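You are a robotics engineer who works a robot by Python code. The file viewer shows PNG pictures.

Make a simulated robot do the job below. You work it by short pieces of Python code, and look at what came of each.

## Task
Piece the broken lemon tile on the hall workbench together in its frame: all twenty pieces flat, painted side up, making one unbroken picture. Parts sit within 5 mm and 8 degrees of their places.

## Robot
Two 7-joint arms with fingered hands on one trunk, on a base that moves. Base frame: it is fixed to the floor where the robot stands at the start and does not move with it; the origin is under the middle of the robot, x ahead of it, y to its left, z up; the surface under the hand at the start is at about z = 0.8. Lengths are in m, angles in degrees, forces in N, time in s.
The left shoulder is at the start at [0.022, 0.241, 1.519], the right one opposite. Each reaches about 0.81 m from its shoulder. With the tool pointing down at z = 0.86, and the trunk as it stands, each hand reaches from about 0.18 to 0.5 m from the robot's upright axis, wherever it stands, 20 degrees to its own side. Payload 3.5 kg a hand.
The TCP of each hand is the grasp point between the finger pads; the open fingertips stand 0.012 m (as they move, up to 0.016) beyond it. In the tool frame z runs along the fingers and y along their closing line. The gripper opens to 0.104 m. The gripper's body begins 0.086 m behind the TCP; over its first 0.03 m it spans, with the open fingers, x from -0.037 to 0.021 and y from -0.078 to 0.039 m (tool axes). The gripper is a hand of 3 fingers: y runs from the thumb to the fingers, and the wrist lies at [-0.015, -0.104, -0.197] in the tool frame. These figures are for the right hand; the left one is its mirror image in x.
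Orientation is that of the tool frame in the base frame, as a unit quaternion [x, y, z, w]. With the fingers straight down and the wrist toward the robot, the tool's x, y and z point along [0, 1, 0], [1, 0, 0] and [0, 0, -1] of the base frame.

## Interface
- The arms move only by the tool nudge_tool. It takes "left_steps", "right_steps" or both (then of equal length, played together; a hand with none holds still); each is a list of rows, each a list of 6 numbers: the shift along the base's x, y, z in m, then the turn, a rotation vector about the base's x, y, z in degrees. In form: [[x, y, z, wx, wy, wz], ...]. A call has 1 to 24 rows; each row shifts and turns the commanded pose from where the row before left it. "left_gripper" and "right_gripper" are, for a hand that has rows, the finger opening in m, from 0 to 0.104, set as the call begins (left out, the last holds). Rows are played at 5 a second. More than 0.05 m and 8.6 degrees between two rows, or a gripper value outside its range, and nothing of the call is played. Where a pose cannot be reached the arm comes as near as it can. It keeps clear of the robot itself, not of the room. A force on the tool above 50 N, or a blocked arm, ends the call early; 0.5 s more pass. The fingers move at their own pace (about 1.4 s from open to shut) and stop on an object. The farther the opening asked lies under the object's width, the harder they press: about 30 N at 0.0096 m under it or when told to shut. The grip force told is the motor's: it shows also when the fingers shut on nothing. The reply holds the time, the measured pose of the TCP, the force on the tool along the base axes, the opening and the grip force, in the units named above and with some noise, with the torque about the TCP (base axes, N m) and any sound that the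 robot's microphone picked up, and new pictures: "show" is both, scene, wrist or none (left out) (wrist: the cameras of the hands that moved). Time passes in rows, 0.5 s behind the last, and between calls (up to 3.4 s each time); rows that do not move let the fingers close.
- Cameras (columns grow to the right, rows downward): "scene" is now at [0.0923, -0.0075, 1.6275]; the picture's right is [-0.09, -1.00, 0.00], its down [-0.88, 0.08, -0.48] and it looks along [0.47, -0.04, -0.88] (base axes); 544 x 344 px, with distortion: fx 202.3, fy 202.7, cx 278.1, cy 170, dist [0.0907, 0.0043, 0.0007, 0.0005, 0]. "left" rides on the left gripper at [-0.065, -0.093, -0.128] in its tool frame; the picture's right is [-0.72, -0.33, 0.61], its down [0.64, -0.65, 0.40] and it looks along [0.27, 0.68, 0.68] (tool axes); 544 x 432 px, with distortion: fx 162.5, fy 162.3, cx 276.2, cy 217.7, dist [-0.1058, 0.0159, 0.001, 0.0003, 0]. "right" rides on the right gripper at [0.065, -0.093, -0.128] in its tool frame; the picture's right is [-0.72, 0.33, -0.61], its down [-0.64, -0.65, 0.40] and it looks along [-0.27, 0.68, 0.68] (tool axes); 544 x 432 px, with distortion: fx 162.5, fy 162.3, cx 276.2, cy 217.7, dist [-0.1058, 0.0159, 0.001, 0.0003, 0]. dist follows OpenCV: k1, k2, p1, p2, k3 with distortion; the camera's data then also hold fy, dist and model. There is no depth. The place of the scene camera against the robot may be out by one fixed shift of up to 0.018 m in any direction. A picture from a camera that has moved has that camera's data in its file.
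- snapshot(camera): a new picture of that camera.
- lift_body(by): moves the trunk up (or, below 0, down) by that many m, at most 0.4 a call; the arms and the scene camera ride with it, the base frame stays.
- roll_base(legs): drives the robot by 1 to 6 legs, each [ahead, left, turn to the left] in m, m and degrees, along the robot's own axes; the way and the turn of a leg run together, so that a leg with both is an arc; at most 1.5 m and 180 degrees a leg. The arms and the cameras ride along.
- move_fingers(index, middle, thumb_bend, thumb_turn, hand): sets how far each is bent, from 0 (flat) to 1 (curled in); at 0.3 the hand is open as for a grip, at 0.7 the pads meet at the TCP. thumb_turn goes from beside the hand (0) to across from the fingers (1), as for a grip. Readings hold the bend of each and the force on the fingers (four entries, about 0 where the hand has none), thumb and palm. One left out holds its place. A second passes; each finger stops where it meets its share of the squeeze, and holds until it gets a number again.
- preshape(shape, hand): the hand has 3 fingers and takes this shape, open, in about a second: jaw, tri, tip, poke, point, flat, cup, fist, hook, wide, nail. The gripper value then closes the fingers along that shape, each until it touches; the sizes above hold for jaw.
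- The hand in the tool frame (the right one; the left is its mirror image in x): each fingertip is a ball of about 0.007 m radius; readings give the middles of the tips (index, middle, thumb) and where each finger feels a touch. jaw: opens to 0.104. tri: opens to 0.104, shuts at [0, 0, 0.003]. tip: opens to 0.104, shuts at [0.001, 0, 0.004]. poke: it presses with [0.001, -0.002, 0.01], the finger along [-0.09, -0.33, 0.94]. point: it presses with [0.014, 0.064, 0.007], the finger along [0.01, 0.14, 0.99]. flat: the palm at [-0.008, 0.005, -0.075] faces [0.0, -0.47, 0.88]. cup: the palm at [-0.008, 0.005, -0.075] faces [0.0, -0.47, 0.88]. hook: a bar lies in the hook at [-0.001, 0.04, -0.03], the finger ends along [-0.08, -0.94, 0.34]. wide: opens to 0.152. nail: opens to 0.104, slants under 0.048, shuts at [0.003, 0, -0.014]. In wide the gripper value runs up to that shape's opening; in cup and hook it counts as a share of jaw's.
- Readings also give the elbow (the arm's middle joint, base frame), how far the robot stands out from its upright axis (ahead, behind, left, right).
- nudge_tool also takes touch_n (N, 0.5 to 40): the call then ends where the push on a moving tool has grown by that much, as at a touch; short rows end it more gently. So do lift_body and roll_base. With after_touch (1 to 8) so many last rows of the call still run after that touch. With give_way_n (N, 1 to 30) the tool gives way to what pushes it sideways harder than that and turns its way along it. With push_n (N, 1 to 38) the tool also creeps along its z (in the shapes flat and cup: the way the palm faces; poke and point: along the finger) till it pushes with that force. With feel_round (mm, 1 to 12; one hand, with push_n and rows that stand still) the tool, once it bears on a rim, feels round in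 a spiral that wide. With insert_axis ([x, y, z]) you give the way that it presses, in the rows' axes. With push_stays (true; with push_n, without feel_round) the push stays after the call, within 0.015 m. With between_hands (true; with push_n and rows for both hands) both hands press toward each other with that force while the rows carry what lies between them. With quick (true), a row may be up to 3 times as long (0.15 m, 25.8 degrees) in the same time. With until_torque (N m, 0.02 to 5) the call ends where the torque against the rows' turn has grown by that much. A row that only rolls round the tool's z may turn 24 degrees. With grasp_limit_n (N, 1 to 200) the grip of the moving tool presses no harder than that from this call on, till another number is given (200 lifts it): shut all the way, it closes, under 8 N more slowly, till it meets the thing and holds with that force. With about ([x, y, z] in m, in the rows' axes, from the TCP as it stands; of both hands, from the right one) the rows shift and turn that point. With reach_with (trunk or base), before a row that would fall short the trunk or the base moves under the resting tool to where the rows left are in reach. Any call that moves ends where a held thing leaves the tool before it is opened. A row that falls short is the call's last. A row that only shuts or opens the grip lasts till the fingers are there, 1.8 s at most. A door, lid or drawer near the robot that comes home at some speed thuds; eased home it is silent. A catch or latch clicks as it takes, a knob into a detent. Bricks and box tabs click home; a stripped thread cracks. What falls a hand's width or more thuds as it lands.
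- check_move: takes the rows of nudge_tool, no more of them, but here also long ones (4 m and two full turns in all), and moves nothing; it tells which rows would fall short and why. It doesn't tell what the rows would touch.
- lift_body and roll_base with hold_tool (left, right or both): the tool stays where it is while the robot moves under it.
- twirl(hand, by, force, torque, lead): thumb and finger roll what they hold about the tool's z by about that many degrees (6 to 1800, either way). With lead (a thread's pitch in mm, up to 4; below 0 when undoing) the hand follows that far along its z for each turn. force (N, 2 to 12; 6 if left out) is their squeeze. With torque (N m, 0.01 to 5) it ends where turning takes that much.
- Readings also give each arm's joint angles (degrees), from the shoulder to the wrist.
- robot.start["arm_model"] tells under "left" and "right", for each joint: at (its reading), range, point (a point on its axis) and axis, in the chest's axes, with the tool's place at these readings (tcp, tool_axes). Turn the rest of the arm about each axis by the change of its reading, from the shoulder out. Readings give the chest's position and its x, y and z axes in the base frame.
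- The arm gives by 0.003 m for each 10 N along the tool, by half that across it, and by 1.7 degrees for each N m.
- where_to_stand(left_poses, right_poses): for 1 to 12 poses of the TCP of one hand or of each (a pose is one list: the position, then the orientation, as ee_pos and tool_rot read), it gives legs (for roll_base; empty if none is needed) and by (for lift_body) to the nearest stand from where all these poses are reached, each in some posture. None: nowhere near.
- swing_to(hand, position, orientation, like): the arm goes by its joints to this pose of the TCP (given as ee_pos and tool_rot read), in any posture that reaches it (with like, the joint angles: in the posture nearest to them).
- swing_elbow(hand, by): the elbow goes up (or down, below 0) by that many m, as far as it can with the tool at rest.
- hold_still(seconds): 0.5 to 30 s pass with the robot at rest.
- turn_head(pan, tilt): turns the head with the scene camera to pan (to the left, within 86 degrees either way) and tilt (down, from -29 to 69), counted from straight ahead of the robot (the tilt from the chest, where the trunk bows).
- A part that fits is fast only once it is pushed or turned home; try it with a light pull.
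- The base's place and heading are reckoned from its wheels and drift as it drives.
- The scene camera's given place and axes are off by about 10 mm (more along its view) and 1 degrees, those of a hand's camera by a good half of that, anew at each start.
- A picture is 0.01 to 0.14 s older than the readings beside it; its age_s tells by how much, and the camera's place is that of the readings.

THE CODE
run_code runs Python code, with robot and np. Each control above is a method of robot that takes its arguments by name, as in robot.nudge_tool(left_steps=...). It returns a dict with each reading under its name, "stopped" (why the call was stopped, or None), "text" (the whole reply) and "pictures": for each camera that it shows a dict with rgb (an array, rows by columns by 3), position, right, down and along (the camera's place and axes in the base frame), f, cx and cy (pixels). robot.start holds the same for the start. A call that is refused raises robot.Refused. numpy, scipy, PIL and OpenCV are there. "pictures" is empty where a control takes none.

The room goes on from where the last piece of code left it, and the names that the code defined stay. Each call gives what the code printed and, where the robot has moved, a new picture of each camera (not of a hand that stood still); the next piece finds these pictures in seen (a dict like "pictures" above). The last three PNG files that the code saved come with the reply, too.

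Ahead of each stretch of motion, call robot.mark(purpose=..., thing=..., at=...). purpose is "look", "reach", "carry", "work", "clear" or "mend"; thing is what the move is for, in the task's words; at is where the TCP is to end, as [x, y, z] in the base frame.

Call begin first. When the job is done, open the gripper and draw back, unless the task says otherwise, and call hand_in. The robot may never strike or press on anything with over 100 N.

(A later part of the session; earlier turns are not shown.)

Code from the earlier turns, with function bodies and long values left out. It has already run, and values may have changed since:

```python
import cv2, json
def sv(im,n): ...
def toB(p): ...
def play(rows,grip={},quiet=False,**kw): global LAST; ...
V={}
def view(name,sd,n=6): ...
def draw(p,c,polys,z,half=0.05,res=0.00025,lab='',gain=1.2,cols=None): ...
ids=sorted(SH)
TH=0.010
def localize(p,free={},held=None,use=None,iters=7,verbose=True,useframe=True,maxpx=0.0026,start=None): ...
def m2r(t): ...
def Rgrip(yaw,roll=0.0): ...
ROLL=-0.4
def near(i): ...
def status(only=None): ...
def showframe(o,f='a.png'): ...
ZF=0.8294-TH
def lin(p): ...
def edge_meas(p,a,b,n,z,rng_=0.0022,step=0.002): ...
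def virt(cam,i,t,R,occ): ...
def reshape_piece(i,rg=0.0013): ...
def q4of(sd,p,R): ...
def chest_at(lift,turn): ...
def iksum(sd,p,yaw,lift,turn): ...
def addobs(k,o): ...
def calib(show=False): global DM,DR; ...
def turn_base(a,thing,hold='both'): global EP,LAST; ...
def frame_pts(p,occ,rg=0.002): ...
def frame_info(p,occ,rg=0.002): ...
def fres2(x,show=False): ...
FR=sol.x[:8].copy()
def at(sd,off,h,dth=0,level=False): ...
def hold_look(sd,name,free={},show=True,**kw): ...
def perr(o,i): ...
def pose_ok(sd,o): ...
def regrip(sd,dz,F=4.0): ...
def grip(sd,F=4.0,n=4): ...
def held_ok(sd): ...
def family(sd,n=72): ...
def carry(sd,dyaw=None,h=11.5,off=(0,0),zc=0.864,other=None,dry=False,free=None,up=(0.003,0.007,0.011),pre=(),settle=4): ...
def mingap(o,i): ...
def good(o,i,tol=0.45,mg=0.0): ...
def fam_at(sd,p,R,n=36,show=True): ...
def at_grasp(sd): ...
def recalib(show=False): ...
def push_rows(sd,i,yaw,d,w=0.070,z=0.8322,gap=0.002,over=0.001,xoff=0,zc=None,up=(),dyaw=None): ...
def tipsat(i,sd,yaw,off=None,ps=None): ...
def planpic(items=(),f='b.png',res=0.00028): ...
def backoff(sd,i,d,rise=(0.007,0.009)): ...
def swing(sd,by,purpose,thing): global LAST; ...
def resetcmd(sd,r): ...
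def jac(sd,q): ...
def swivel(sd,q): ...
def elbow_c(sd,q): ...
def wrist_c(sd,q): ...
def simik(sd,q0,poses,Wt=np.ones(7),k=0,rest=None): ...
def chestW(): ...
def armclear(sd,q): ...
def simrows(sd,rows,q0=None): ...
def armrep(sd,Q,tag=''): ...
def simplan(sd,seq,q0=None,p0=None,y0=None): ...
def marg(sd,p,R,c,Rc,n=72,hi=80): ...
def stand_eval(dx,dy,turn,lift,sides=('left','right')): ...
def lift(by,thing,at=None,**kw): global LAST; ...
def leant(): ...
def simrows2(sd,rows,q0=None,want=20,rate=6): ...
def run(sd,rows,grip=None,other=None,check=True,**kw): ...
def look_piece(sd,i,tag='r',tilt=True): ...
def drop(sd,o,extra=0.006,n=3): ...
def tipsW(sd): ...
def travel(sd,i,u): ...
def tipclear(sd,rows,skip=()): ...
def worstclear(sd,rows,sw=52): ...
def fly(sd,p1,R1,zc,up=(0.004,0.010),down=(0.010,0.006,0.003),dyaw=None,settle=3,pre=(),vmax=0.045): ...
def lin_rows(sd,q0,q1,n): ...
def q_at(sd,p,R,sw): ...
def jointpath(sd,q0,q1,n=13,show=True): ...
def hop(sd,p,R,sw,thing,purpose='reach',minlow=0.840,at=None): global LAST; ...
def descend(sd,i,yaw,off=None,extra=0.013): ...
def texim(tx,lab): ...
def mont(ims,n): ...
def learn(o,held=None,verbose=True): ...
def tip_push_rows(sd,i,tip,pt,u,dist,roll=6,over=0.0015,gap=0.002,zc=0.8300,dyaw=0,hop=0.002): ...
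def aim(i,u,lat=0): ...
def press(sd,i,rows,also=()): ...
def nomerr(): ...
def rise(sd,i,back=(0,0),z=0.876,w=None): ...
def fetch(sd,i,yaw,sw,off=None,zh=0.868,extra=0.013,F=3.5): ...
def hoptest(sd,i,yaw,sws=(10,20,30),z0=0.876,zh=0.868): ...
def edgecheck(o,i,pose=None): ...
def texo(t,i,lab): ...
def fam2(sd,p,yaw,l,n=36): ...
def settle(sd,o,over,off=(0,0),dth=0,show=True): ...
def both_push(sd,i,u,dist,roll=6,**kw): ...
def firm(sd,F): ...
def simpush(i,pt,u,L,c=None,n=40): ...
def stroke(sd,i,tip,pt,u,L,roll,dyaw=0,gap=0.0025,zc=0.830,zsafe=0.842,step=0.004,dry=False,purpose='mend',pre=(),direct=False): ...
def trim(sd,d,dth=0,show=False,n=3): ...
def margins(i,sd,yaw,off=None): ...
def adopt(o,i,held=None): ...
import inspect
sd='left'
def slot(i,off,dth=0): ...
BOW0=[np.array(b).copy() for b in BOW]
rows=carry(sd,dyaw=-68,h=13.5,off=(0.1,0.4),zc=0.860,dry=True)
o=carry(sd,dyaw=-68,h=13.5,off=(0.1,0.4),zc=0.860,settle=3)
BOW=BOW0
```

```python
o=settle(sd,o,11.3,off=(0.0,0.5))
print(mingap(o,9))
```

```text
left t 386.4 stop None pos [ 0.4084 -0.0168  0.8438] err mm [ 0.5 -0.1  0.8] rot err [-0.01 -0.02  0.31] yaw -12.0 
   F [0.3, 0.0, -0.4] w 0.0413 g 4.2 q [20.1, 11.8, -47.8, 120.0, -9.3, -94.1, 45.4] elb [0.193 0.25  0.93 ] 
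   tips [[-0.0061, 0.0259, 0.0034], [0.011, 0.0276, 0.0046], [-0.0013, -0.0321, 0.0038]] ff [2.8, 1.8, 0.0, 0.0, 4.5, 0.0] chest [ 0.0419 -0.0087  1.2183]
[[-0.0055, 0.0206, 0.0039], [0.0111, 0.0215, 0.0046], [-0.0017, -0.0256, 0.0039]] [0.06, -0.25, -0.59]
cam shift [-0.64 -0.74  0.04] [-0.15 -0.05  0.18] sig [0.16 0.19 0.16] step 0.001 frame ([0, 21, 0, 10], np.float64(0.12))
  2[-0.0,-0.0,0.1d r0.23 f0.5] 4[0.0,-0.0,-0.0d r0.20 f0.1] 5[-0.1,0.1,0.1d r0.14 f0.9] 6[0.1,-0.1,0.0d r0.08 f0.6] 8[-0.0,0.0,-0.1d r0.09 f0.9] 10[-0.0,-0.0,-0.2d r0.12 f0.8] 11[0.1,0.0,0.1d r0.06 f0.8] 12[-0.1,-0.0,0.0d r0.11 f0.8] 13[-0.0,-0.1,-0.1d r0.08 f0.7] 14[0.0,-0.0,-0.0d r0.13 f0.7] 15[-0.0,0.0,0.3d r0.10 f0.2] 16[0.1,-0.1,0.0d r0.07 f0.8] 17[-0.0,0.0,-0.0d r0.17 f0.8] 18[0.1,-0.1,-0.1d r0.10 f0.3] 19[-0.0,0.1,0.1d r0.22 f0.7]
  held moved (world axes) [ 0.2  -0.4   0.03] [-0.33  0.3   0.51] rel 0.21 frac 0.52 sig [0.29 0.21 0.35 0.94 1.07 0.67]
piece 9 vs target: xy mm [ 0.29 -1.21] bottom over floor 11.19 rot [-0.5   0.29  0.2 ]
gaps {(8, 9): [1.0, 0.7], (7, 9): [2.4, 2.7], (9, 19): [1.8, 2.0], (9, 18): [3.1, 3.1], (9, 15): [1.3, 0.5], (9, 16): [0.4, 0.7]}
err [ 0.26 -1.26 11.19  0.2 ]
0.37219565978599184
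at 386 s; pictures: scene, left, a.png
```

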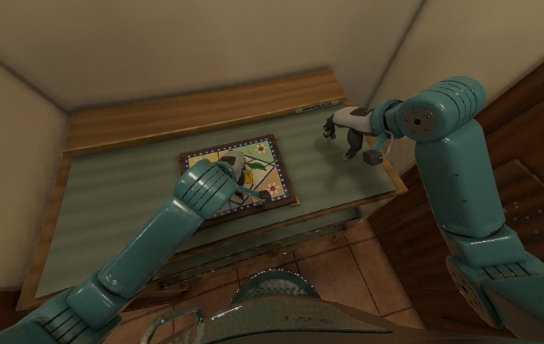

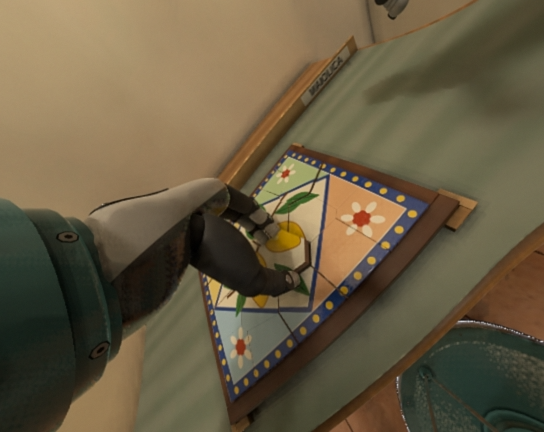

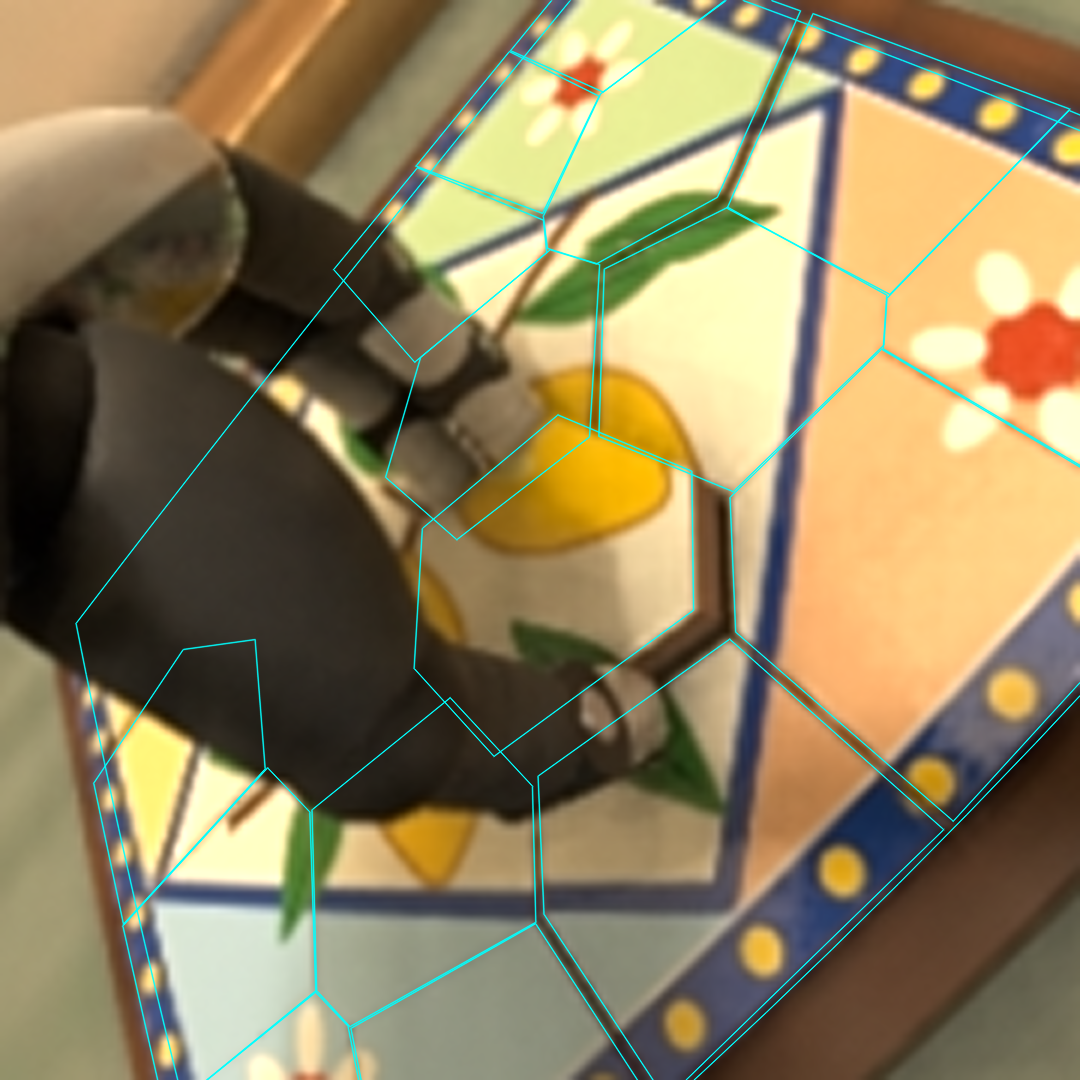

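```python
o=settle(sd,o,9.7,off=(0.0,0.4))
print(mingap(o,9))
```

```text
left t 387.5 stop None pos [ 0.4088 -0.0145  0.8424] err mm [1.1 0.6 0.9] rot err [ 0.06  0.3  -0.14] yaw -12.6 
   F [-1.1, -0.5, 2.6] w 0.0417 g 4.1 q [19.9, 12.3, -47.5, 120.3, -8.8, -93.6, 45.0] elb [0.193 0.255 0.928] 
   tips [[-0.0061, 0.0259, 0.0034], [0.011, 0.0276, 0.0046], [-0.0011, -0.0329, 0.003]] ff [3.1, 1.6, 0.0, 0.0, 7.0, 0.1] chest [ 0.0418 -0.0088  1.2184]
[[-0.0061, 0.0204, 0.0045], [0.0111, 0.0209, 0.004], [-0.0033, -0.0292, 0.0063]] [0.03, -0.68, 1.65]
cam shift [-0.88 -0.17  0.3 ] [-0.13 -0.08  0.03] sig [0.16 0.19 0.16] step 0.000 frame ([0, 21, 0, 13], np.float64(0.12))
  2[-0.0,-0.0,0.1d r0.21 f0.5] 4[0.0,-0.0,0.0d r0.19 f0.1] 5[-0.1,0.0,0.1d r0.15 f0.9] 6[0.1,-0.1,0.1d r0.08 f0.6] 8[0.0,-0.0,-0.1d r0.09 f0.9] 10[0.0,-0.0,-0.2d r0.12 f0.8] 11[0.1,0.0,0.1d r0.06 f0.8] 12[-0.1,-0.1,0.0d r0.11 f0.8] 13[0.0,-0.0,-0.1d r0.08 f0.7] 14[0.0,-0.0,0.0d r0.14 f0.7] 15[-0.0,0.0,0.3d r0.10 f0.3] 16[0.0,-0.1,0.1d r0.06 f0.8] 17[-0.0,0.0,-0.0d r0.17 f0.8] 18[0.1,-0.1,-0.0d r0.10 f0.2] 19[0.0,0.1,0.2d r0.25 f0.7]
  held moved (world axes) [ 0.35 -0.6   0.08] [-0.68  0.51  1.14] rel 0.21 frac 0.53 sig [0.29 0.21 0.35 0.93 1.07 0.66]
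piece 9 vs target: xy mm [-0.1   0.62] bottom over floor 10.03 rot [-0.85  0.61  0.4 ]
gaps {(8, 9): [2.1, 1.9], (7, 9): [1.2, 1.6], (9, 19): [1.0, 1.1], (9, 18): [1.3, 1.2], (9, 15): [2.2, 1.3], (9, 16): [2.3, 2.5]}
err [-0.15  0.55 10.03  0.4 ]
1.0562957345230564
at 388 s; pictures: scene, a.png
```

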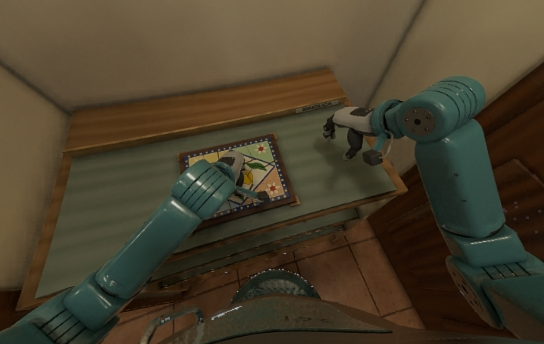

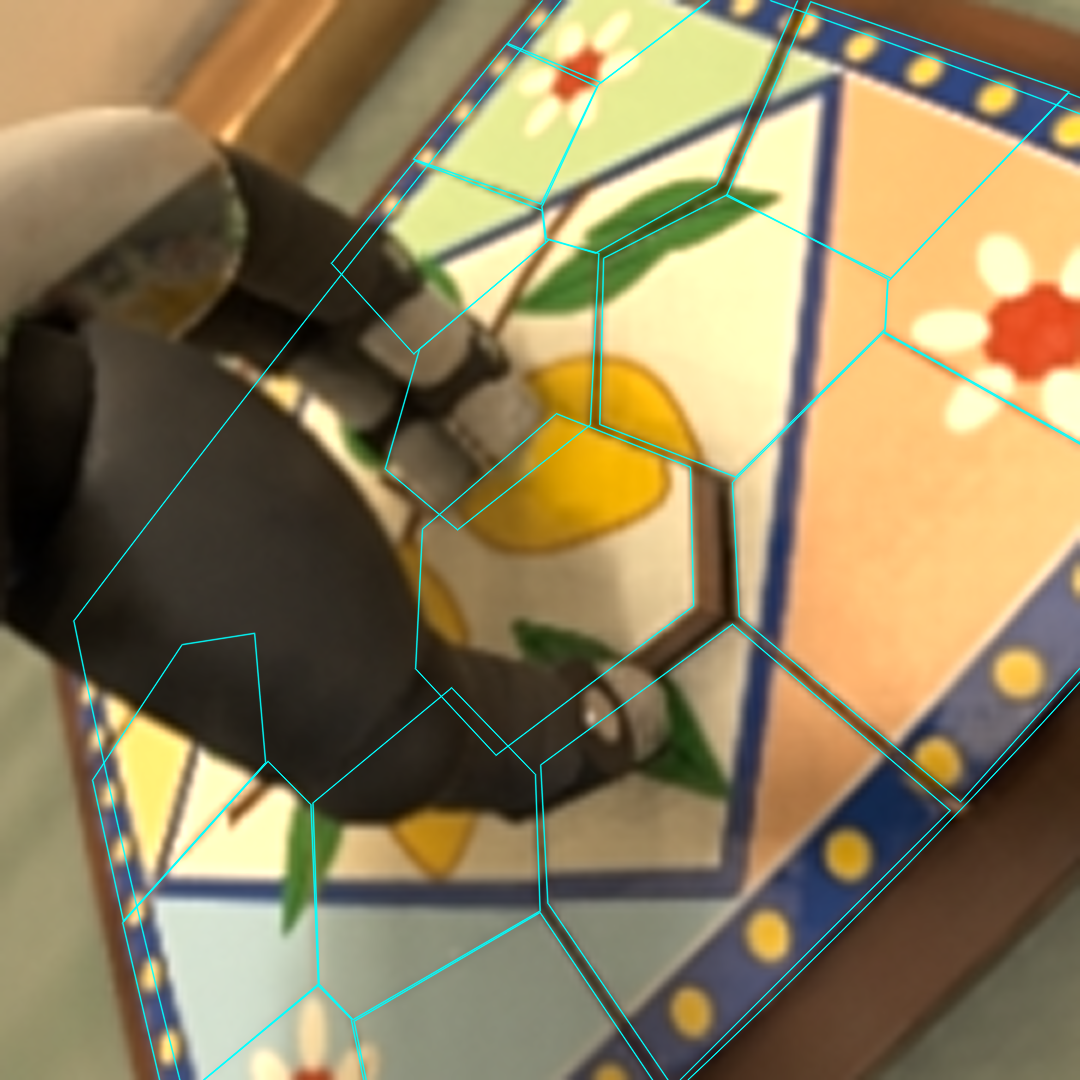

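```python
o=drop(sd,o)
```

```text
left t 389.1 stop None pos [ 0.409  -0.0143  0.8422] err mm [1.3 0.8 0.7] rot err [ 0.02  0.14 -0.14] yaw -12.6 
   F [-1.1, 0.0, 1.5] w 0.0575 g 0.2 q [19.9, 12.4, -47.6, 120.3, -8.8, -93.5, 45.0] elb [0.195 0.254 0.928] 
   tips [[-0.0065, 0.0311, 0.0048], [0.011, 0.0334, 0.0047], [-0.0021, -0.0403, 0.0031]] ff [0.0, 0.4, 0.0, 0.0, 1.2, 0.1] chest [ 0.0419 -0.0087  1.2184]
[None, [0.0072, 0.0317, 0.0124], [-0.0063, -0.0436, 0.0126]]
9 [ 0.4024 -0.0149  0.8298] [ -1.12   0.61 -67.28] sig [0.81 0.39 1.04 1.25 1.68 0.58]
cam shift [-0.84 -0.04  0.14] [-0.13 -0.08  0.02] sig [0.17 0.22 0.16] step 0.000 frame ([0, 21, 0, 12], np.float64(0.11))
  2[-0.0,-0.0,0.1d r0.21 f0.5] 5[-0.1,0.0,0.1d r0.15 f0.9] 6[0.1,-0.1,0.1d r0.07 f0.5] 8[0.0,-0.0,-0.1d r0.09 f0.9] 9[0.8,-0.6,0.7d r0.24 f0.7] 10[0.0,-0.0,-0.2d r0.12 f0.8] 11[0.1,0.0,0.1d r0.06 f0.8] 12[-0.1,-0.0,0.0d r0.11 f0.8] 13[-0.0,-0.0,-0.2d r0.09 f0.7] 14[0.0,-0.0,0.1d r0.14 f0.7] 15[-0.2,0.1,0.7d r0.08 f0.2] 16[0.0,-0.1,0.1d r0.07 f0.8] 17[-0.0,0.0,-0.0d r0.18 f0.8] 18[0.2,-0.1,0.0d r0.25 f0.1] 19[-0.0,0.1,0.2d r0.24 f0.6]
shift [ 0.81 -0.64  0.73]
gaps {(8, 9): [2.1, 2.2], (7, 9): [0.9, 1.6], (9, 19): [2.3, 1.9], (9, 18): [2.1, 1.7], (9, 15): [1.2, 0.0], (9, 16): [1.6, 1.4]}
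at 389 s; pictures: scene, left, a.png
```

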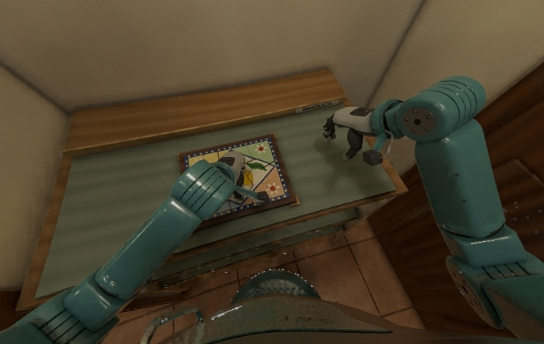

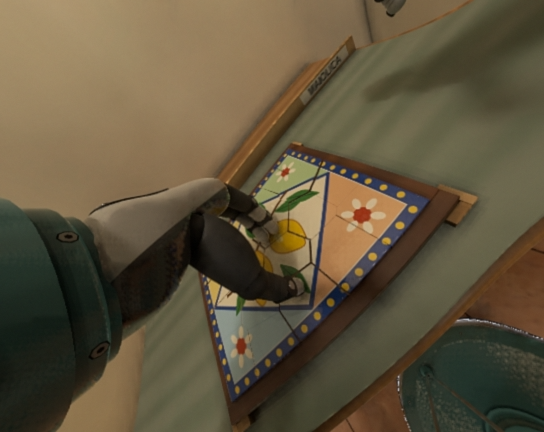

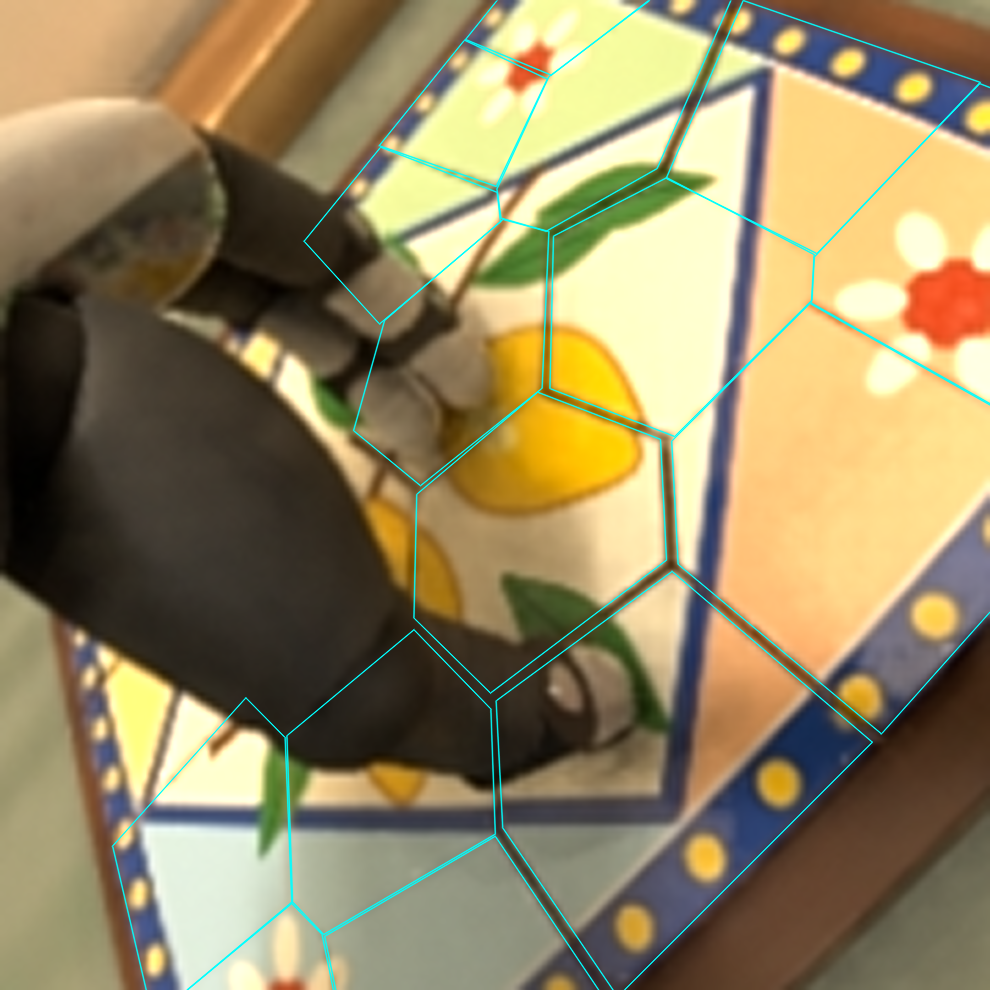

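```python
o=rise(sd,9,(0,0),z=0.895)
showframe(o,'a.png')
nb=list(ids);k='fin_%d'%len(V);oR=localize(view(k,'right'),free={j:(0.0004,0.8) for j in nb});showframe(oR,'b.png')
nomerr();status()
```

```text
left t 390.1 stop None pos [ 0.4073 -0.0136  0.8965] err mm [-0.4  1.5  1.6] rot err [ 0.02  0.14 -0.14] yaw -12.6 
   F [-0.7, -0.9, 0.1] w 0.0541 g 0.0 q [24.1, 9.4, -45.5, 126.5, -7.0, -104.4, 41.6] elb [0.212 0.235 0.935] 
   tips [[-0.0064, 0.0327, 0.0037], [0.0111, 0.034, 0.0031], [0.0, -0.0352, 0.0025]] ff [0.0, 0.0, 0.0, 0.1, 0.0, 0.0] chest [ 0.042  -0.0088  1.2183]
cam shift [-0.91  0.62  0.58] [-0.07 -0.05  0.08] sig [0.25 0.29 0.21] step 0.001 frame ([0, 22, 0, 12], np.float64(0.14))
  2[-0.0,-0.0,0.1d r0.17 f0.6] 3[0.1,-0.0,0.1d r0.05 f0.2] 5[-0.0,0.0,0.1d r0.14 f0.9] 6[0.2,-0.1,-0.0d r0.09 f0.5] 7[0.2,0.1,-0.1d r0.13 f0.3] 8[-0.0,-0.1,0.0d r0.11 f0.9] 9[0.1,0.2,-0.3d r0.20 f0.8] 10[-0.0,-0.1,-0.2d r0.14 f0.8] 11[0.1,0.0,-0.0d r0.06 f0.8] 12[-0.1,-0.0,0.0d r0.10 f0.8] 13[-0.1,-0.1,0.1d r0.09 f0.7] 14[0.0,0.1,0.0d r0.13 f0.7] 15[0.1,0.1,-0.1d r0.16 f0.8] 16[0.1,-0.1,0.1d r0.06 f0.8] 17[-0.0,0.0,0.0d r0.17 f0.8] 18[-0.1,0.0,-0.1d r0.11 f0.5] 19[-0.0,-0.0,0.1d r0.22 f0.9]
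gaps {(8, 9): [2.5, 2.4], (7, 9): [0.9, 1.5], (9, 19): [2.2, 2.1], (9, 18): [1.9, 1.6], (9, 15): [1.2, 0.1], (9, 16): [1.8, 1.8]}
cam shift [-0.43 -0.72  0.14] [-0.11  0.07  0.09] sig [0.39 0.3  0.38] step 0.000 frame None
  1[-0.0,-0.0,0.1d r0.39 f0.8] 2[-0.0,-0.1,-0.0d r0.18 f0.8] 3[0.2,-0.1,-0.3d r0.18 f0.8] 4[0.2,-0.1,0.3d r0.14 f0.8] 5[-0.1,0.1,0.1d r0.17 f0.9] 6[0.0,0.2,0.1d r0.39 f0.7] 7[0.1,-0.1,0.2d r0.18 f0.8] 8[-0.0,0.1,0.1d r0.10 f0.9] 9[-0.1,0.1,0.0d r0.19 f0.8] 10[0.0,-0.0,-0.3d r0.16 f0.8] 11[0.1,0.0,-0.1d r0.06 f0.8] 12[-0.2,-0.1,0.2d r0.15 f0.5] 13[-0.1,0.0,-0.2d r0.07 f0.7] 14[0.1,0.1,-0.0d r0.15 f0.7] 15[-0.0,-0.1,-0.1d r0.16 f0.8] 16[-0.0,0.0,-0.1d r0.07 f0.8] 17[-0.1,-0.0,-0.1d r0.16 f0.8] 18[-0.0,0.1,0.1d r0.13 f0.8] 19[-0.0,0.1,-0.1d r0.22 f0.8]
{1: [0.8, 1.3, 0.6], 2: [0.4, -0.7, -1.4], 3: [-0.1, -1.4, -1.3], 4: [-1.6, 1.0, -0.5], 5: [-1.1, -1.6, 0.0], 6: [-1.7, 1.0, -0.3], 7: [1.3, 0.8, 0.1], 8: [-1.1, -2.0, 0.7], 9: [0.6, 0.3, 0.6], 10: [-1.7, -1.6, 0.3], 11: [1.4, -1.2, -0.2], 12: [-1.1, 1.2, 0.1], 13: [1.1, -0.8, -0.4], 14: [0.9, -1.4, 0.6], 15: [0.5, -1.8, -1.0], 16: [-1.5, -2.0, 0.4], 17: [-1.4, 1.1, 0.0], 18: [-1.5, 1.2, -0.1], 19: [-1.4, -0.5, 0.5], 20: [0.9, 0.7, -0.2]}
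gaps {(1, 20): [1.3, 0.7], (1, 4): [2.7, 1.4], (3, 20): [2.0, 3.3], (3, 7): [-0.5, -0.1], (3, 15): [-0.1, -0.1], (2, 3): [-0.7, 0.2], (2, 13): [0.2, 1.5], (2, 11): [0.2, 0.4], (2, 15): [-0.1, 0.2], (13, 14): [0.4, 1.4], (11, 13): [0.7, 0.2], (11, 14): [-0.1, 0.4], (11, 15): [-0.1, 0.2], (11, 16): [3.5, 2.3], (10, 11): [3.4, 3.1], (10, 16): [0.3, -0.3], (5, 10): [-0.1, 0.1], (5, 8): [0.1, 0.2], (5, 16): [-0.1, 0.0], (8, 19): [1.7, 1.6], (8, 9): [2.5, 2.4], (8, 16): [0.4, 0.3], (17, 19): [2.1, 2.0], (17, 18): [0.3, 0.1], (12, 17): [0.7, 0.6], (12, 18): [0.3, 0.2], (6, 12): [-0.4, -0.2], (6, 18): [0.7, 0.3], (6, 7): [0.7, 2.4], (4, 20): [2.7, 2.6], (4, 6): [0.4, 0.3], (4, 7): [-0.5, -0.1], (18, 19): [1.2, 1.7], (7, 20): [-0.1, -0.1], (7, 18): [3.7, 3.6], (7, 9): [0.9, 1.5], (7, 15): [3.1, 2.2], (9, 19): [2.2, 2.1], (9, 18): [1.9, 1.6], (9, 15): [1.2, 0.1], (9, 16): [1.8, 1.8], (15, 16): [1.3, 2.1], (1, 'L'): [0.1, -0.3], (1, 'F'): [0.1, -0.2], (20, 'F'): [-0.0, -0.0], (3, 'F'): [0.7, 1.4], (2, 'F'): [-0.2, 0.9], (13, 'F'): [-0.2, -0.0], (14, 'F'): [0.3, 0.1], (14, 'R'): [-0.1, -0.4], (11, 'R'): [-0.1, -0.1], (10, 'R'): [-0.3, -0.6], (5, 'R'): [-0.4, -0.3], (5, 'N'): [-0.4, -0.3], (8, 'N'): [-0.1, -0.4], (19, 'N'): [-0.2, -0.5], (17, 'N'): [-0.2, -0.3], (12, 'N'): [-0.2, -0.1], (12, 'L'): [-0.2, -0.2], (6, 'L'): [-0.3, -0.2], (4, 'L'): [0.2, 0.1]}
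at 390 s; pictures: scene, left, a.png, b.png
```

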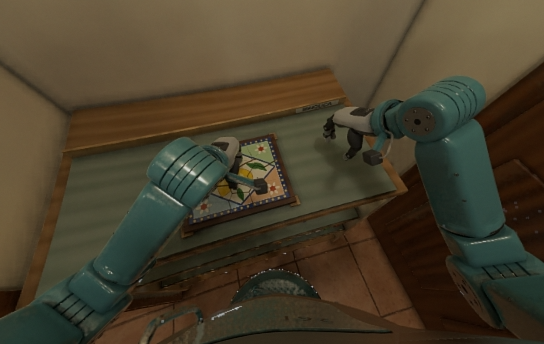

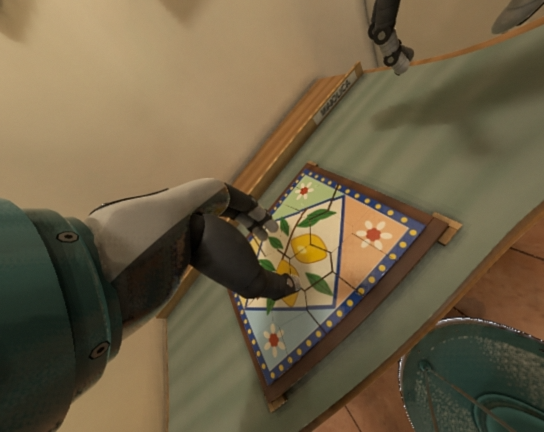

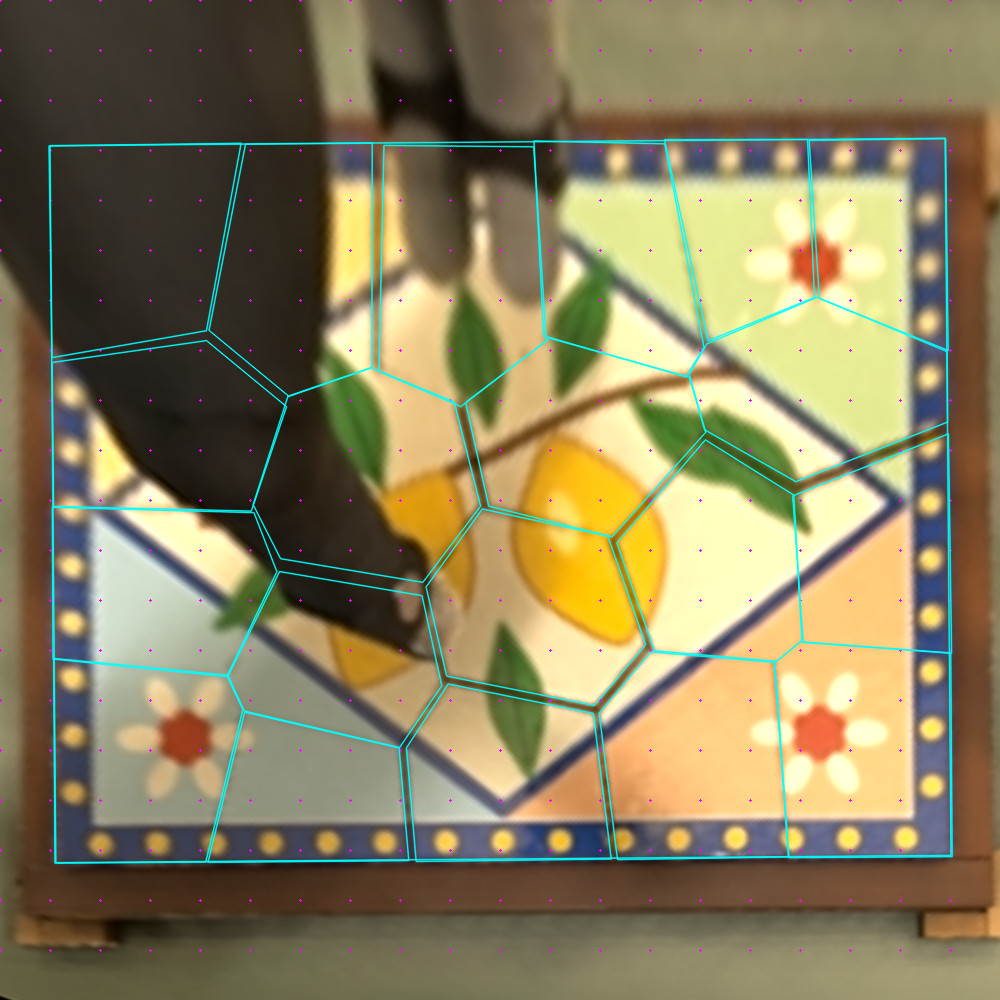

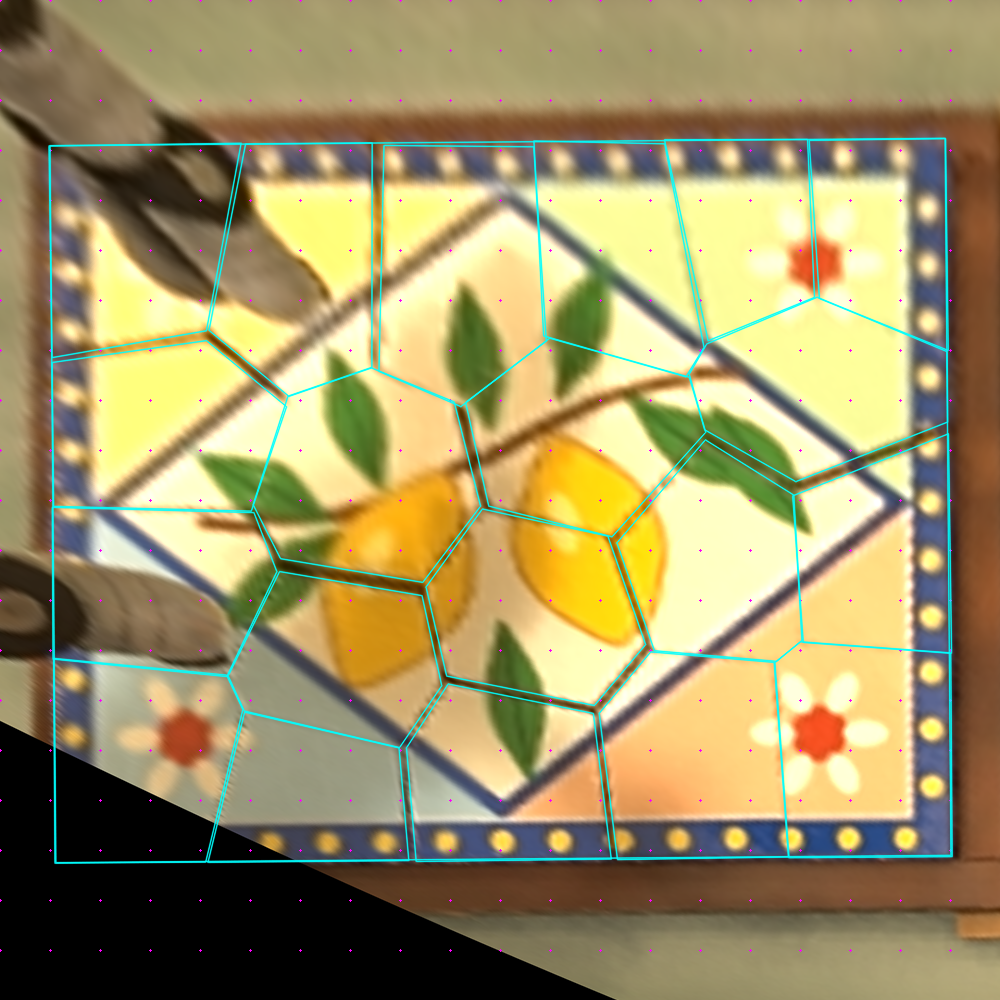

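```python
pl=np.array((0.46,0.26,0.93))
rl=np.array([[0.003,0.006,0.008,0,0,0],[0.006,0.014,0.010,0,0,0],[0.006,0.014,0.007,0,0,0]],float);rr=np.array([[0.002,-0.003,0.008,0,0,0],[0.003,-0.005,0.010,0,0,0],[0.002,-0.003,0.007,0,0,0]],float)
q0=simrows('left',rl)[-1];q1=q_at('left',pl,Rgrip(-10,ROLL),8);P,low=jointpath('left',q0,q1,show=False);print(low.min(),P[:,2].max())
robot.mark(purpose='clear',thing='lemon tile',at=toB(m2r(pl)).tolist())
r=play({'left':rl,'right':rr},{'left':0.09,'right':0.09});print(r['stopped'])
```

```text
arm: wall 98 mm, bench 30 mm, joint margin 7 (j6), |j6|min 104, end elbow [0.164 0.289 0.926] sw 7
0.9087731149352926 0.9303620197684508
left t 391.1 stop None pos [0.423  0.0203 0.9209] err mm [0.3 1.4 1. ] rot err [-0.07  0.08 -0.14] yaw -12.6 
   F [0.1, -0.3, 0.2] w 0.0931 g 0.0 q [26.6, 13.9, -40.1, 130.8, 0.1, -107.2, 39.9] elb [0.231 0.259 0.945] 
   tips [[-0.0061, 0.0523, 0.0049], [0.0101, 0.051, 0.0035], [0.0006, -0.053, 0.0038]] ff [0.0, 0.0, 0.0, 0.0, 0.1, 0.1] chest [ 0.0413 -0.0081  1.2181]
right t 391.1 stop None pos [ 0.411  -0.2813  0.9363] err mm [0.4 0.1 1. ] rot err [-0.03  0.25 -0.03] yaw 15.3 
   F [0.6, 0.8, 0.1] w 0.0909 g 0.0 q [22.9, 23.4, -9.3, 126.2, 33.1, -96.7, 3.2] elb [ 0.102 -0.383  0.955] 
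   tips [[0.0057, 0.0524, 0.0045], [-0.0109, 0.0513, 0.0035], [0.0, -0.0532, 0.0029]] ff [0.0, 0.0, 0.0, 0.0, 0.0, 0.0] chest [ 0.0413 -0.0081  1.2181]
None
at 391 s; pictures: scene, right, left
```

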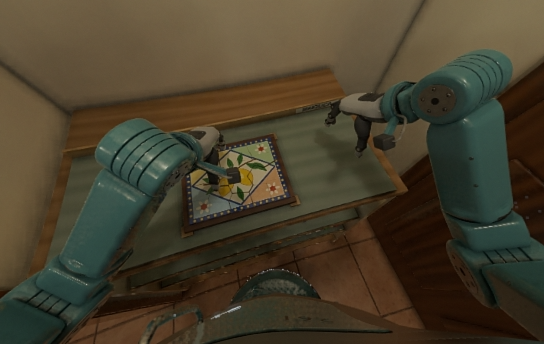

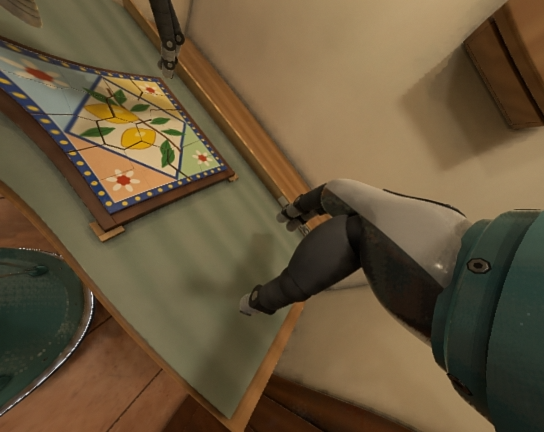

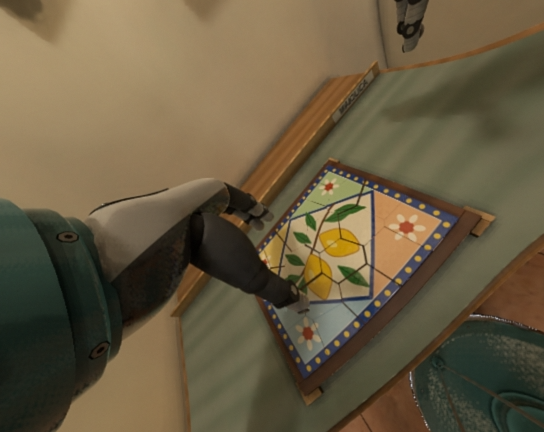

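```python
pl=np.array((0.45,0.24,0.93))
hop('left',pl,Rgrip(-15,ROLL),12,'lemon tile',purpose='clear')
FO={}
for s in ('left','right'):
    k='end_%s_%d'%(s,len(V));FO[s]=localize(view(k,s),free={j:(0.0005,0.8) for j in ids});FO[s]['name']=k
    sv(draw(FO[s]['cam'],FR[:2],[],ZF+TH,0.14,0.00028,gain=1.3),'a.png' if s=='left' else 'b.png')
d={j:np.round((FO['left']['P'][j][0]-FO['right']['P'][j][0])[:2]*1e3,1).tolist() for j in ids if j in FO['left']['P'] and j in FO['right']['P']}
print('left minus right camera, mm',d)
p=robot.snapshot(camera='scene')['pictures']['scene'];sv(cv2.resize(np.clip(p['rgb'][120:250,165:315]*1.6,0,255).astype(np.uint8),None,fx=7,fy=7,interpolation=cv2.INTER_CUBIC),'c.png')
```

```text
arm: wall 91 mm, bench 31 mm, joint margin 8 (j6), |j6|min 103, end elbow [0.156 0.306 0.928] sw 13
lowest tip 0.9076
left t 393.1 stop None pos [0.452  0.2411 0.9308] err mm [1.  1.3 1.1] rot err [-0.13 -0.19  0.03] yaw -14.7 
   F [0.0, 0.8, -0.4] w 0.0931 g 0.1 q [5.9, 28.2, 10.9, 135.7, 32.0, -96.0, 9.4] elb [0.15  0.368 0.949] 
   tips [[-0.0061, 0.0523, 0.0049], [0.0101, 0.051, 0.0035], [0.0006, -0.053, 0.0038]] ff [0.0, 0.0, 0.0, 0.0, 0.1, 0.1] chest [ 0.0413 -0.008   1.2181]
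cam shift [-1.35  0.29 -0.5 ] [-0.25 -0.12 -0.06] sig [0.36 0.3  0.31] step 0.004 frame ([28, 0, 7, 0], np.float64(0.15))
  1[0.2,-0.2,0.1d r0.12 f0.8] 2[0.1,-0.0,-0.1d r0.18 f0.8] 3[0.5,0.1,-0.4d r0.06 f0.8] 4[0.5,0.0,0.3d r0.06 f0.8] 6[0.2,0.0,0.2d r0.13 f0.7] 7[0.2,-0.0,0.3d r0.14 f0.8] 8[-0.1,-0.2,0.1d r0.07 f0.3] 9[-0.2,-0.0,0.4d r0.12 f0.8] 10[-0.2,0.0,-0.2d r0.15 f0.8] 11[0.0,0.1,-0.2d r0.07 f0.8] 12[-0.0,-0.1,0.1d r0.12 f0.9] 13[0.0,0.2,-0.0d r0.08 f0.7] 14[0.1,0.2,0.1d r0.17 f0.7] 15[0.1,0.1,-0.1d r0.09 f0.8] 16[0.0,-0.0,-0.0d r0.05 f0.8] 17[-0.1,-0.1,-0.1d r0.14 f0.8] 18[0.1,0.1,0.0d r0.13 f0.8] 19[-0.1,-0.0,-0.1d r0.14 f0.7] 20[0.2,-0.1,-0.0d r0.06 f0.8]
cam shift [ 0.28 -0.28 -0.35] [-0.08  0.07  0.12] sig [0.43 0.32 0.39] step 0.000 frame ([1, 0, 0, 0], np.float64(0.05))
  1[-0.1,-0.2,-0.1d r0.18 f0.8] 2[-0.1,-0.1,-0.1d r0.18 f0.8] 3[0.2,-0.1,-0.2d r0.10 f0.8] 4[0.3,0.0,0.3d r0.13 f0.8] 5[-0.1,0.1,0.1d r0.16 f0.9] 6[0.0,0.2,0.1d r0.14 f0.7] 7[0.1,0.0,0.1d r0.15 f0.8] 8[-0.0,0.0,-0.0d r0.09 f0.9] 9[-0.2,-0.0,0.3d r0.12 f0.8] 10[-0.1,-0.0,-0.4d r0.17 f0.8] 11[0.0,0.0,-0.0d r0.06 f0.8] 12[-0.1,-0.0,0.2d r0.15 f0.5] 13[-0.2,0.0,-0.0d r0.07 f0.7] 14[0.0,0.1,0.0d r0.17 f0.7] 15[-0.0,0.1,-0.1d r0.11 f0.8] 16[-0.1,0.1,0.0d r0.07 f0.8] 17[-0.1,-0.0,-0.0d r0.16 f0.7] 18[0.1,0.1,0.1d r0.12 f0.8] 19[0.0,0.0,-0.1d r0.16 f0.8] 20[0.1,-0.2,0.1d r0.13 f0.8]
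left minus right camera, mm {1: [0.3, -0.0], 2: [0.1, 0.1], 3: [0.3, 0.1], 4: [0.2, -0.0], 6: [0.2, -0.2], 7: [0.0, -0.0], 8: [-0.0, -0.2], 9: [0.0, -0.0], 10: [-0.1, 0.1], 11: [-0.0, 0.1], 12: [0.1, -0.1], 13: [0.2, 0.2], 14: [0.0, 0.1], 15: [0.1, 0.0], 16: [0.1, -0.1], 17: [-0.0, -0.1], 18: [0.0, -0.0], 19: [-0.1, -0.0], 20: [0.1, 0.1]}
at 393 s; pictures: scene, left, a.png, b.png, c.png
```

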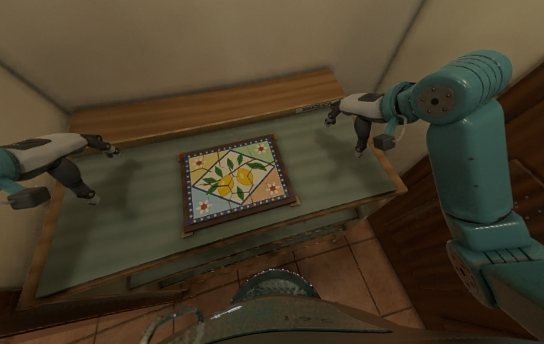

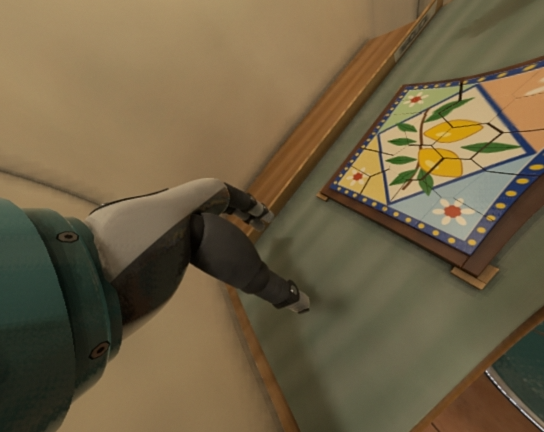

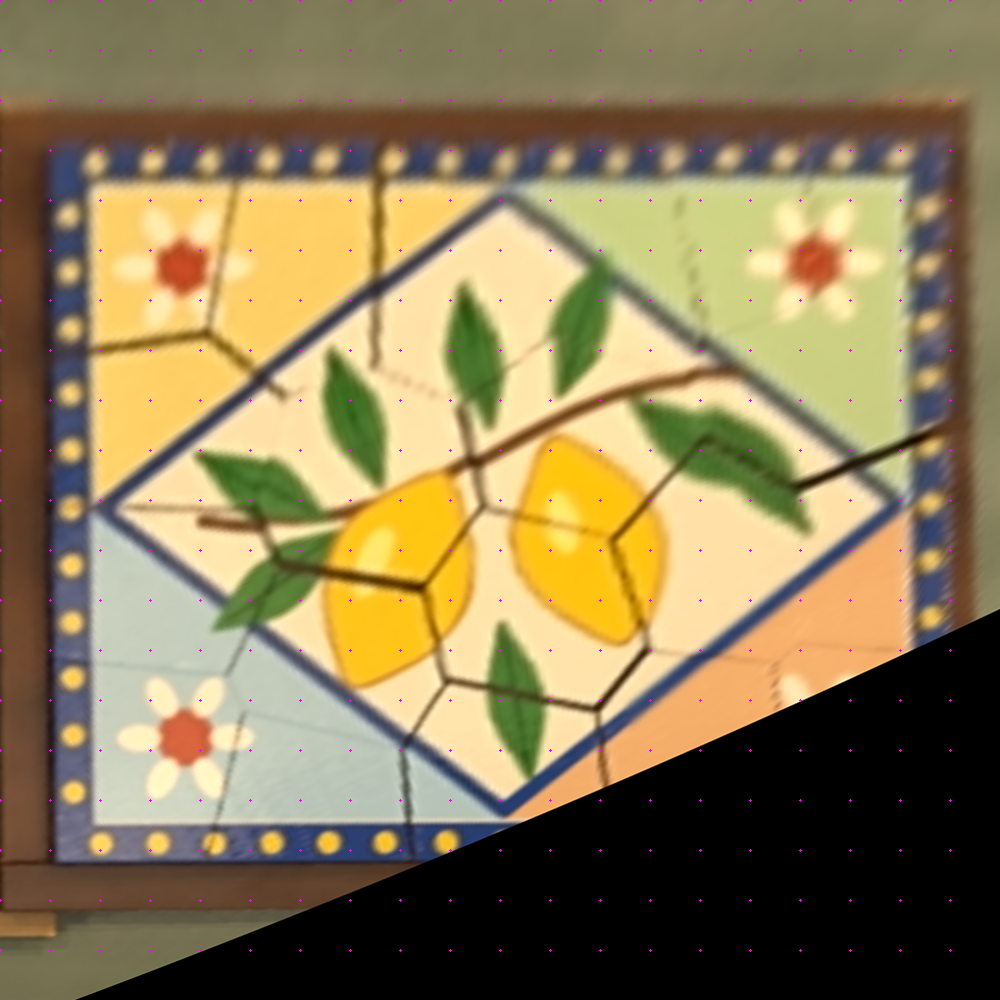

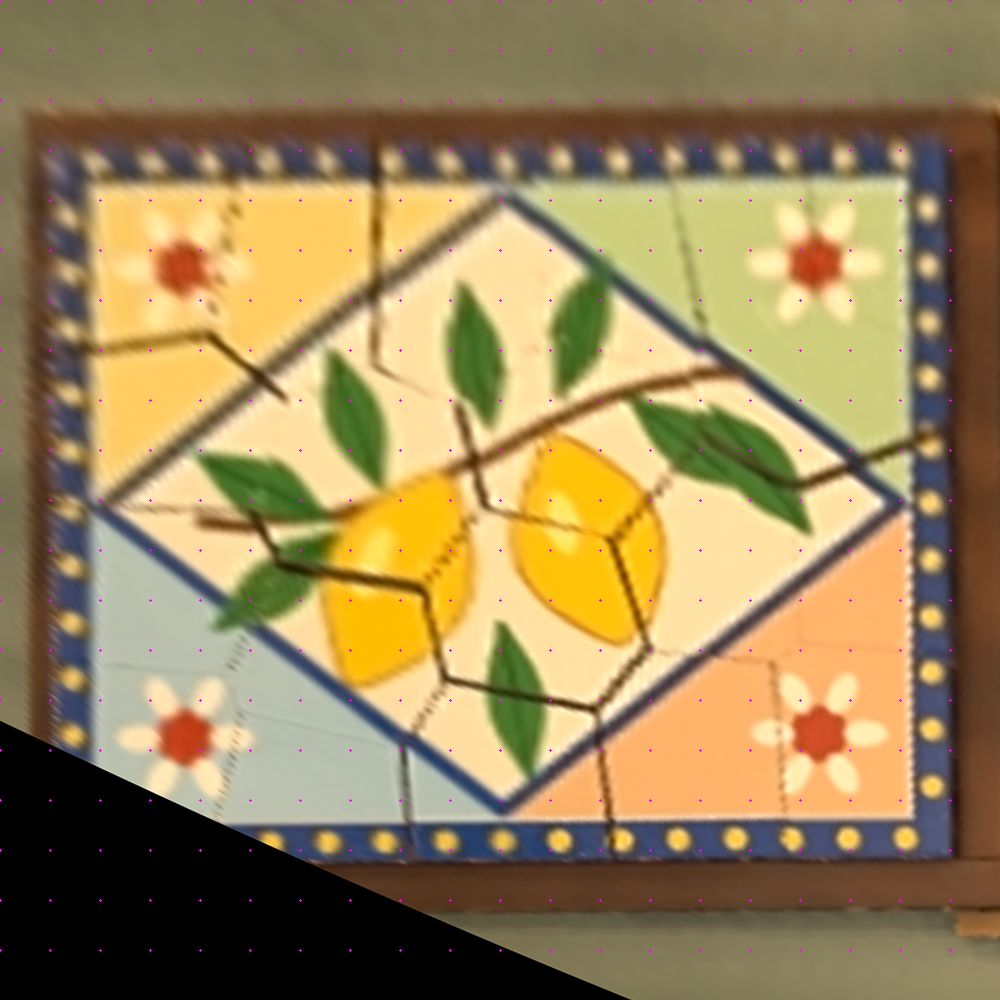

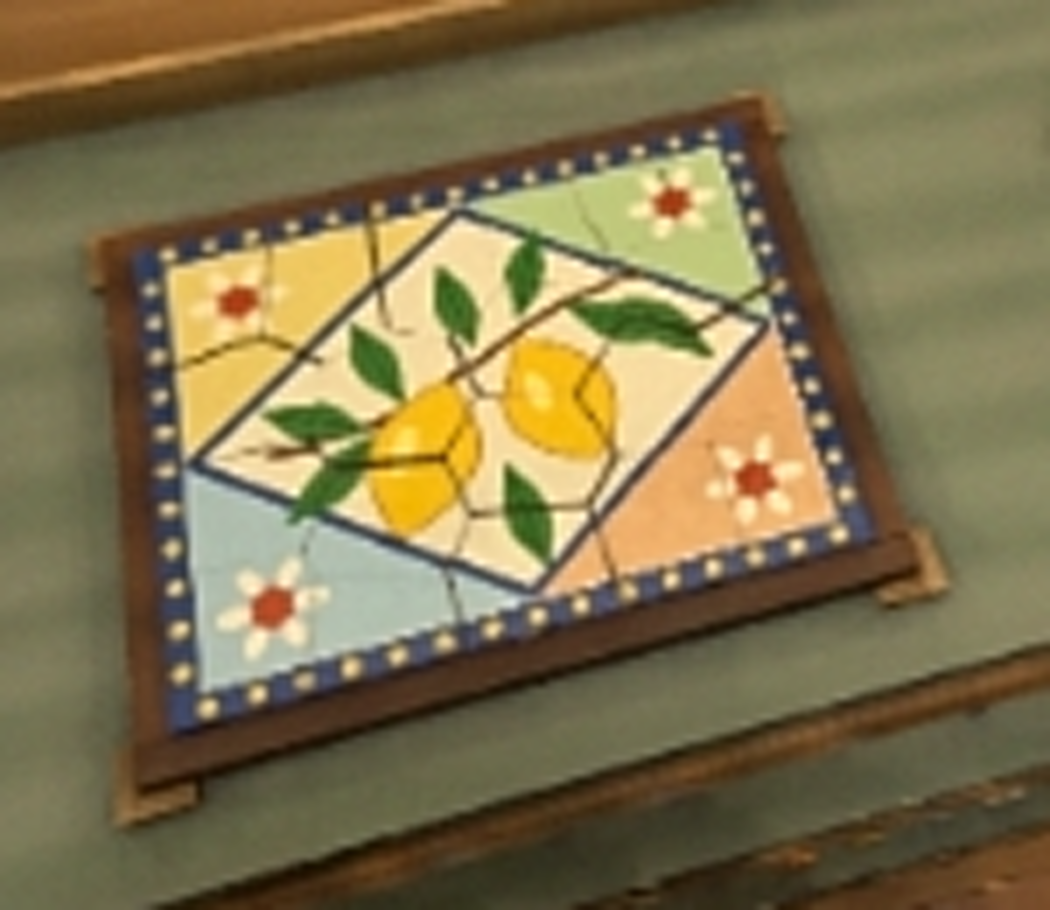

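Request:
hand_in()

```text
Handed in.
```

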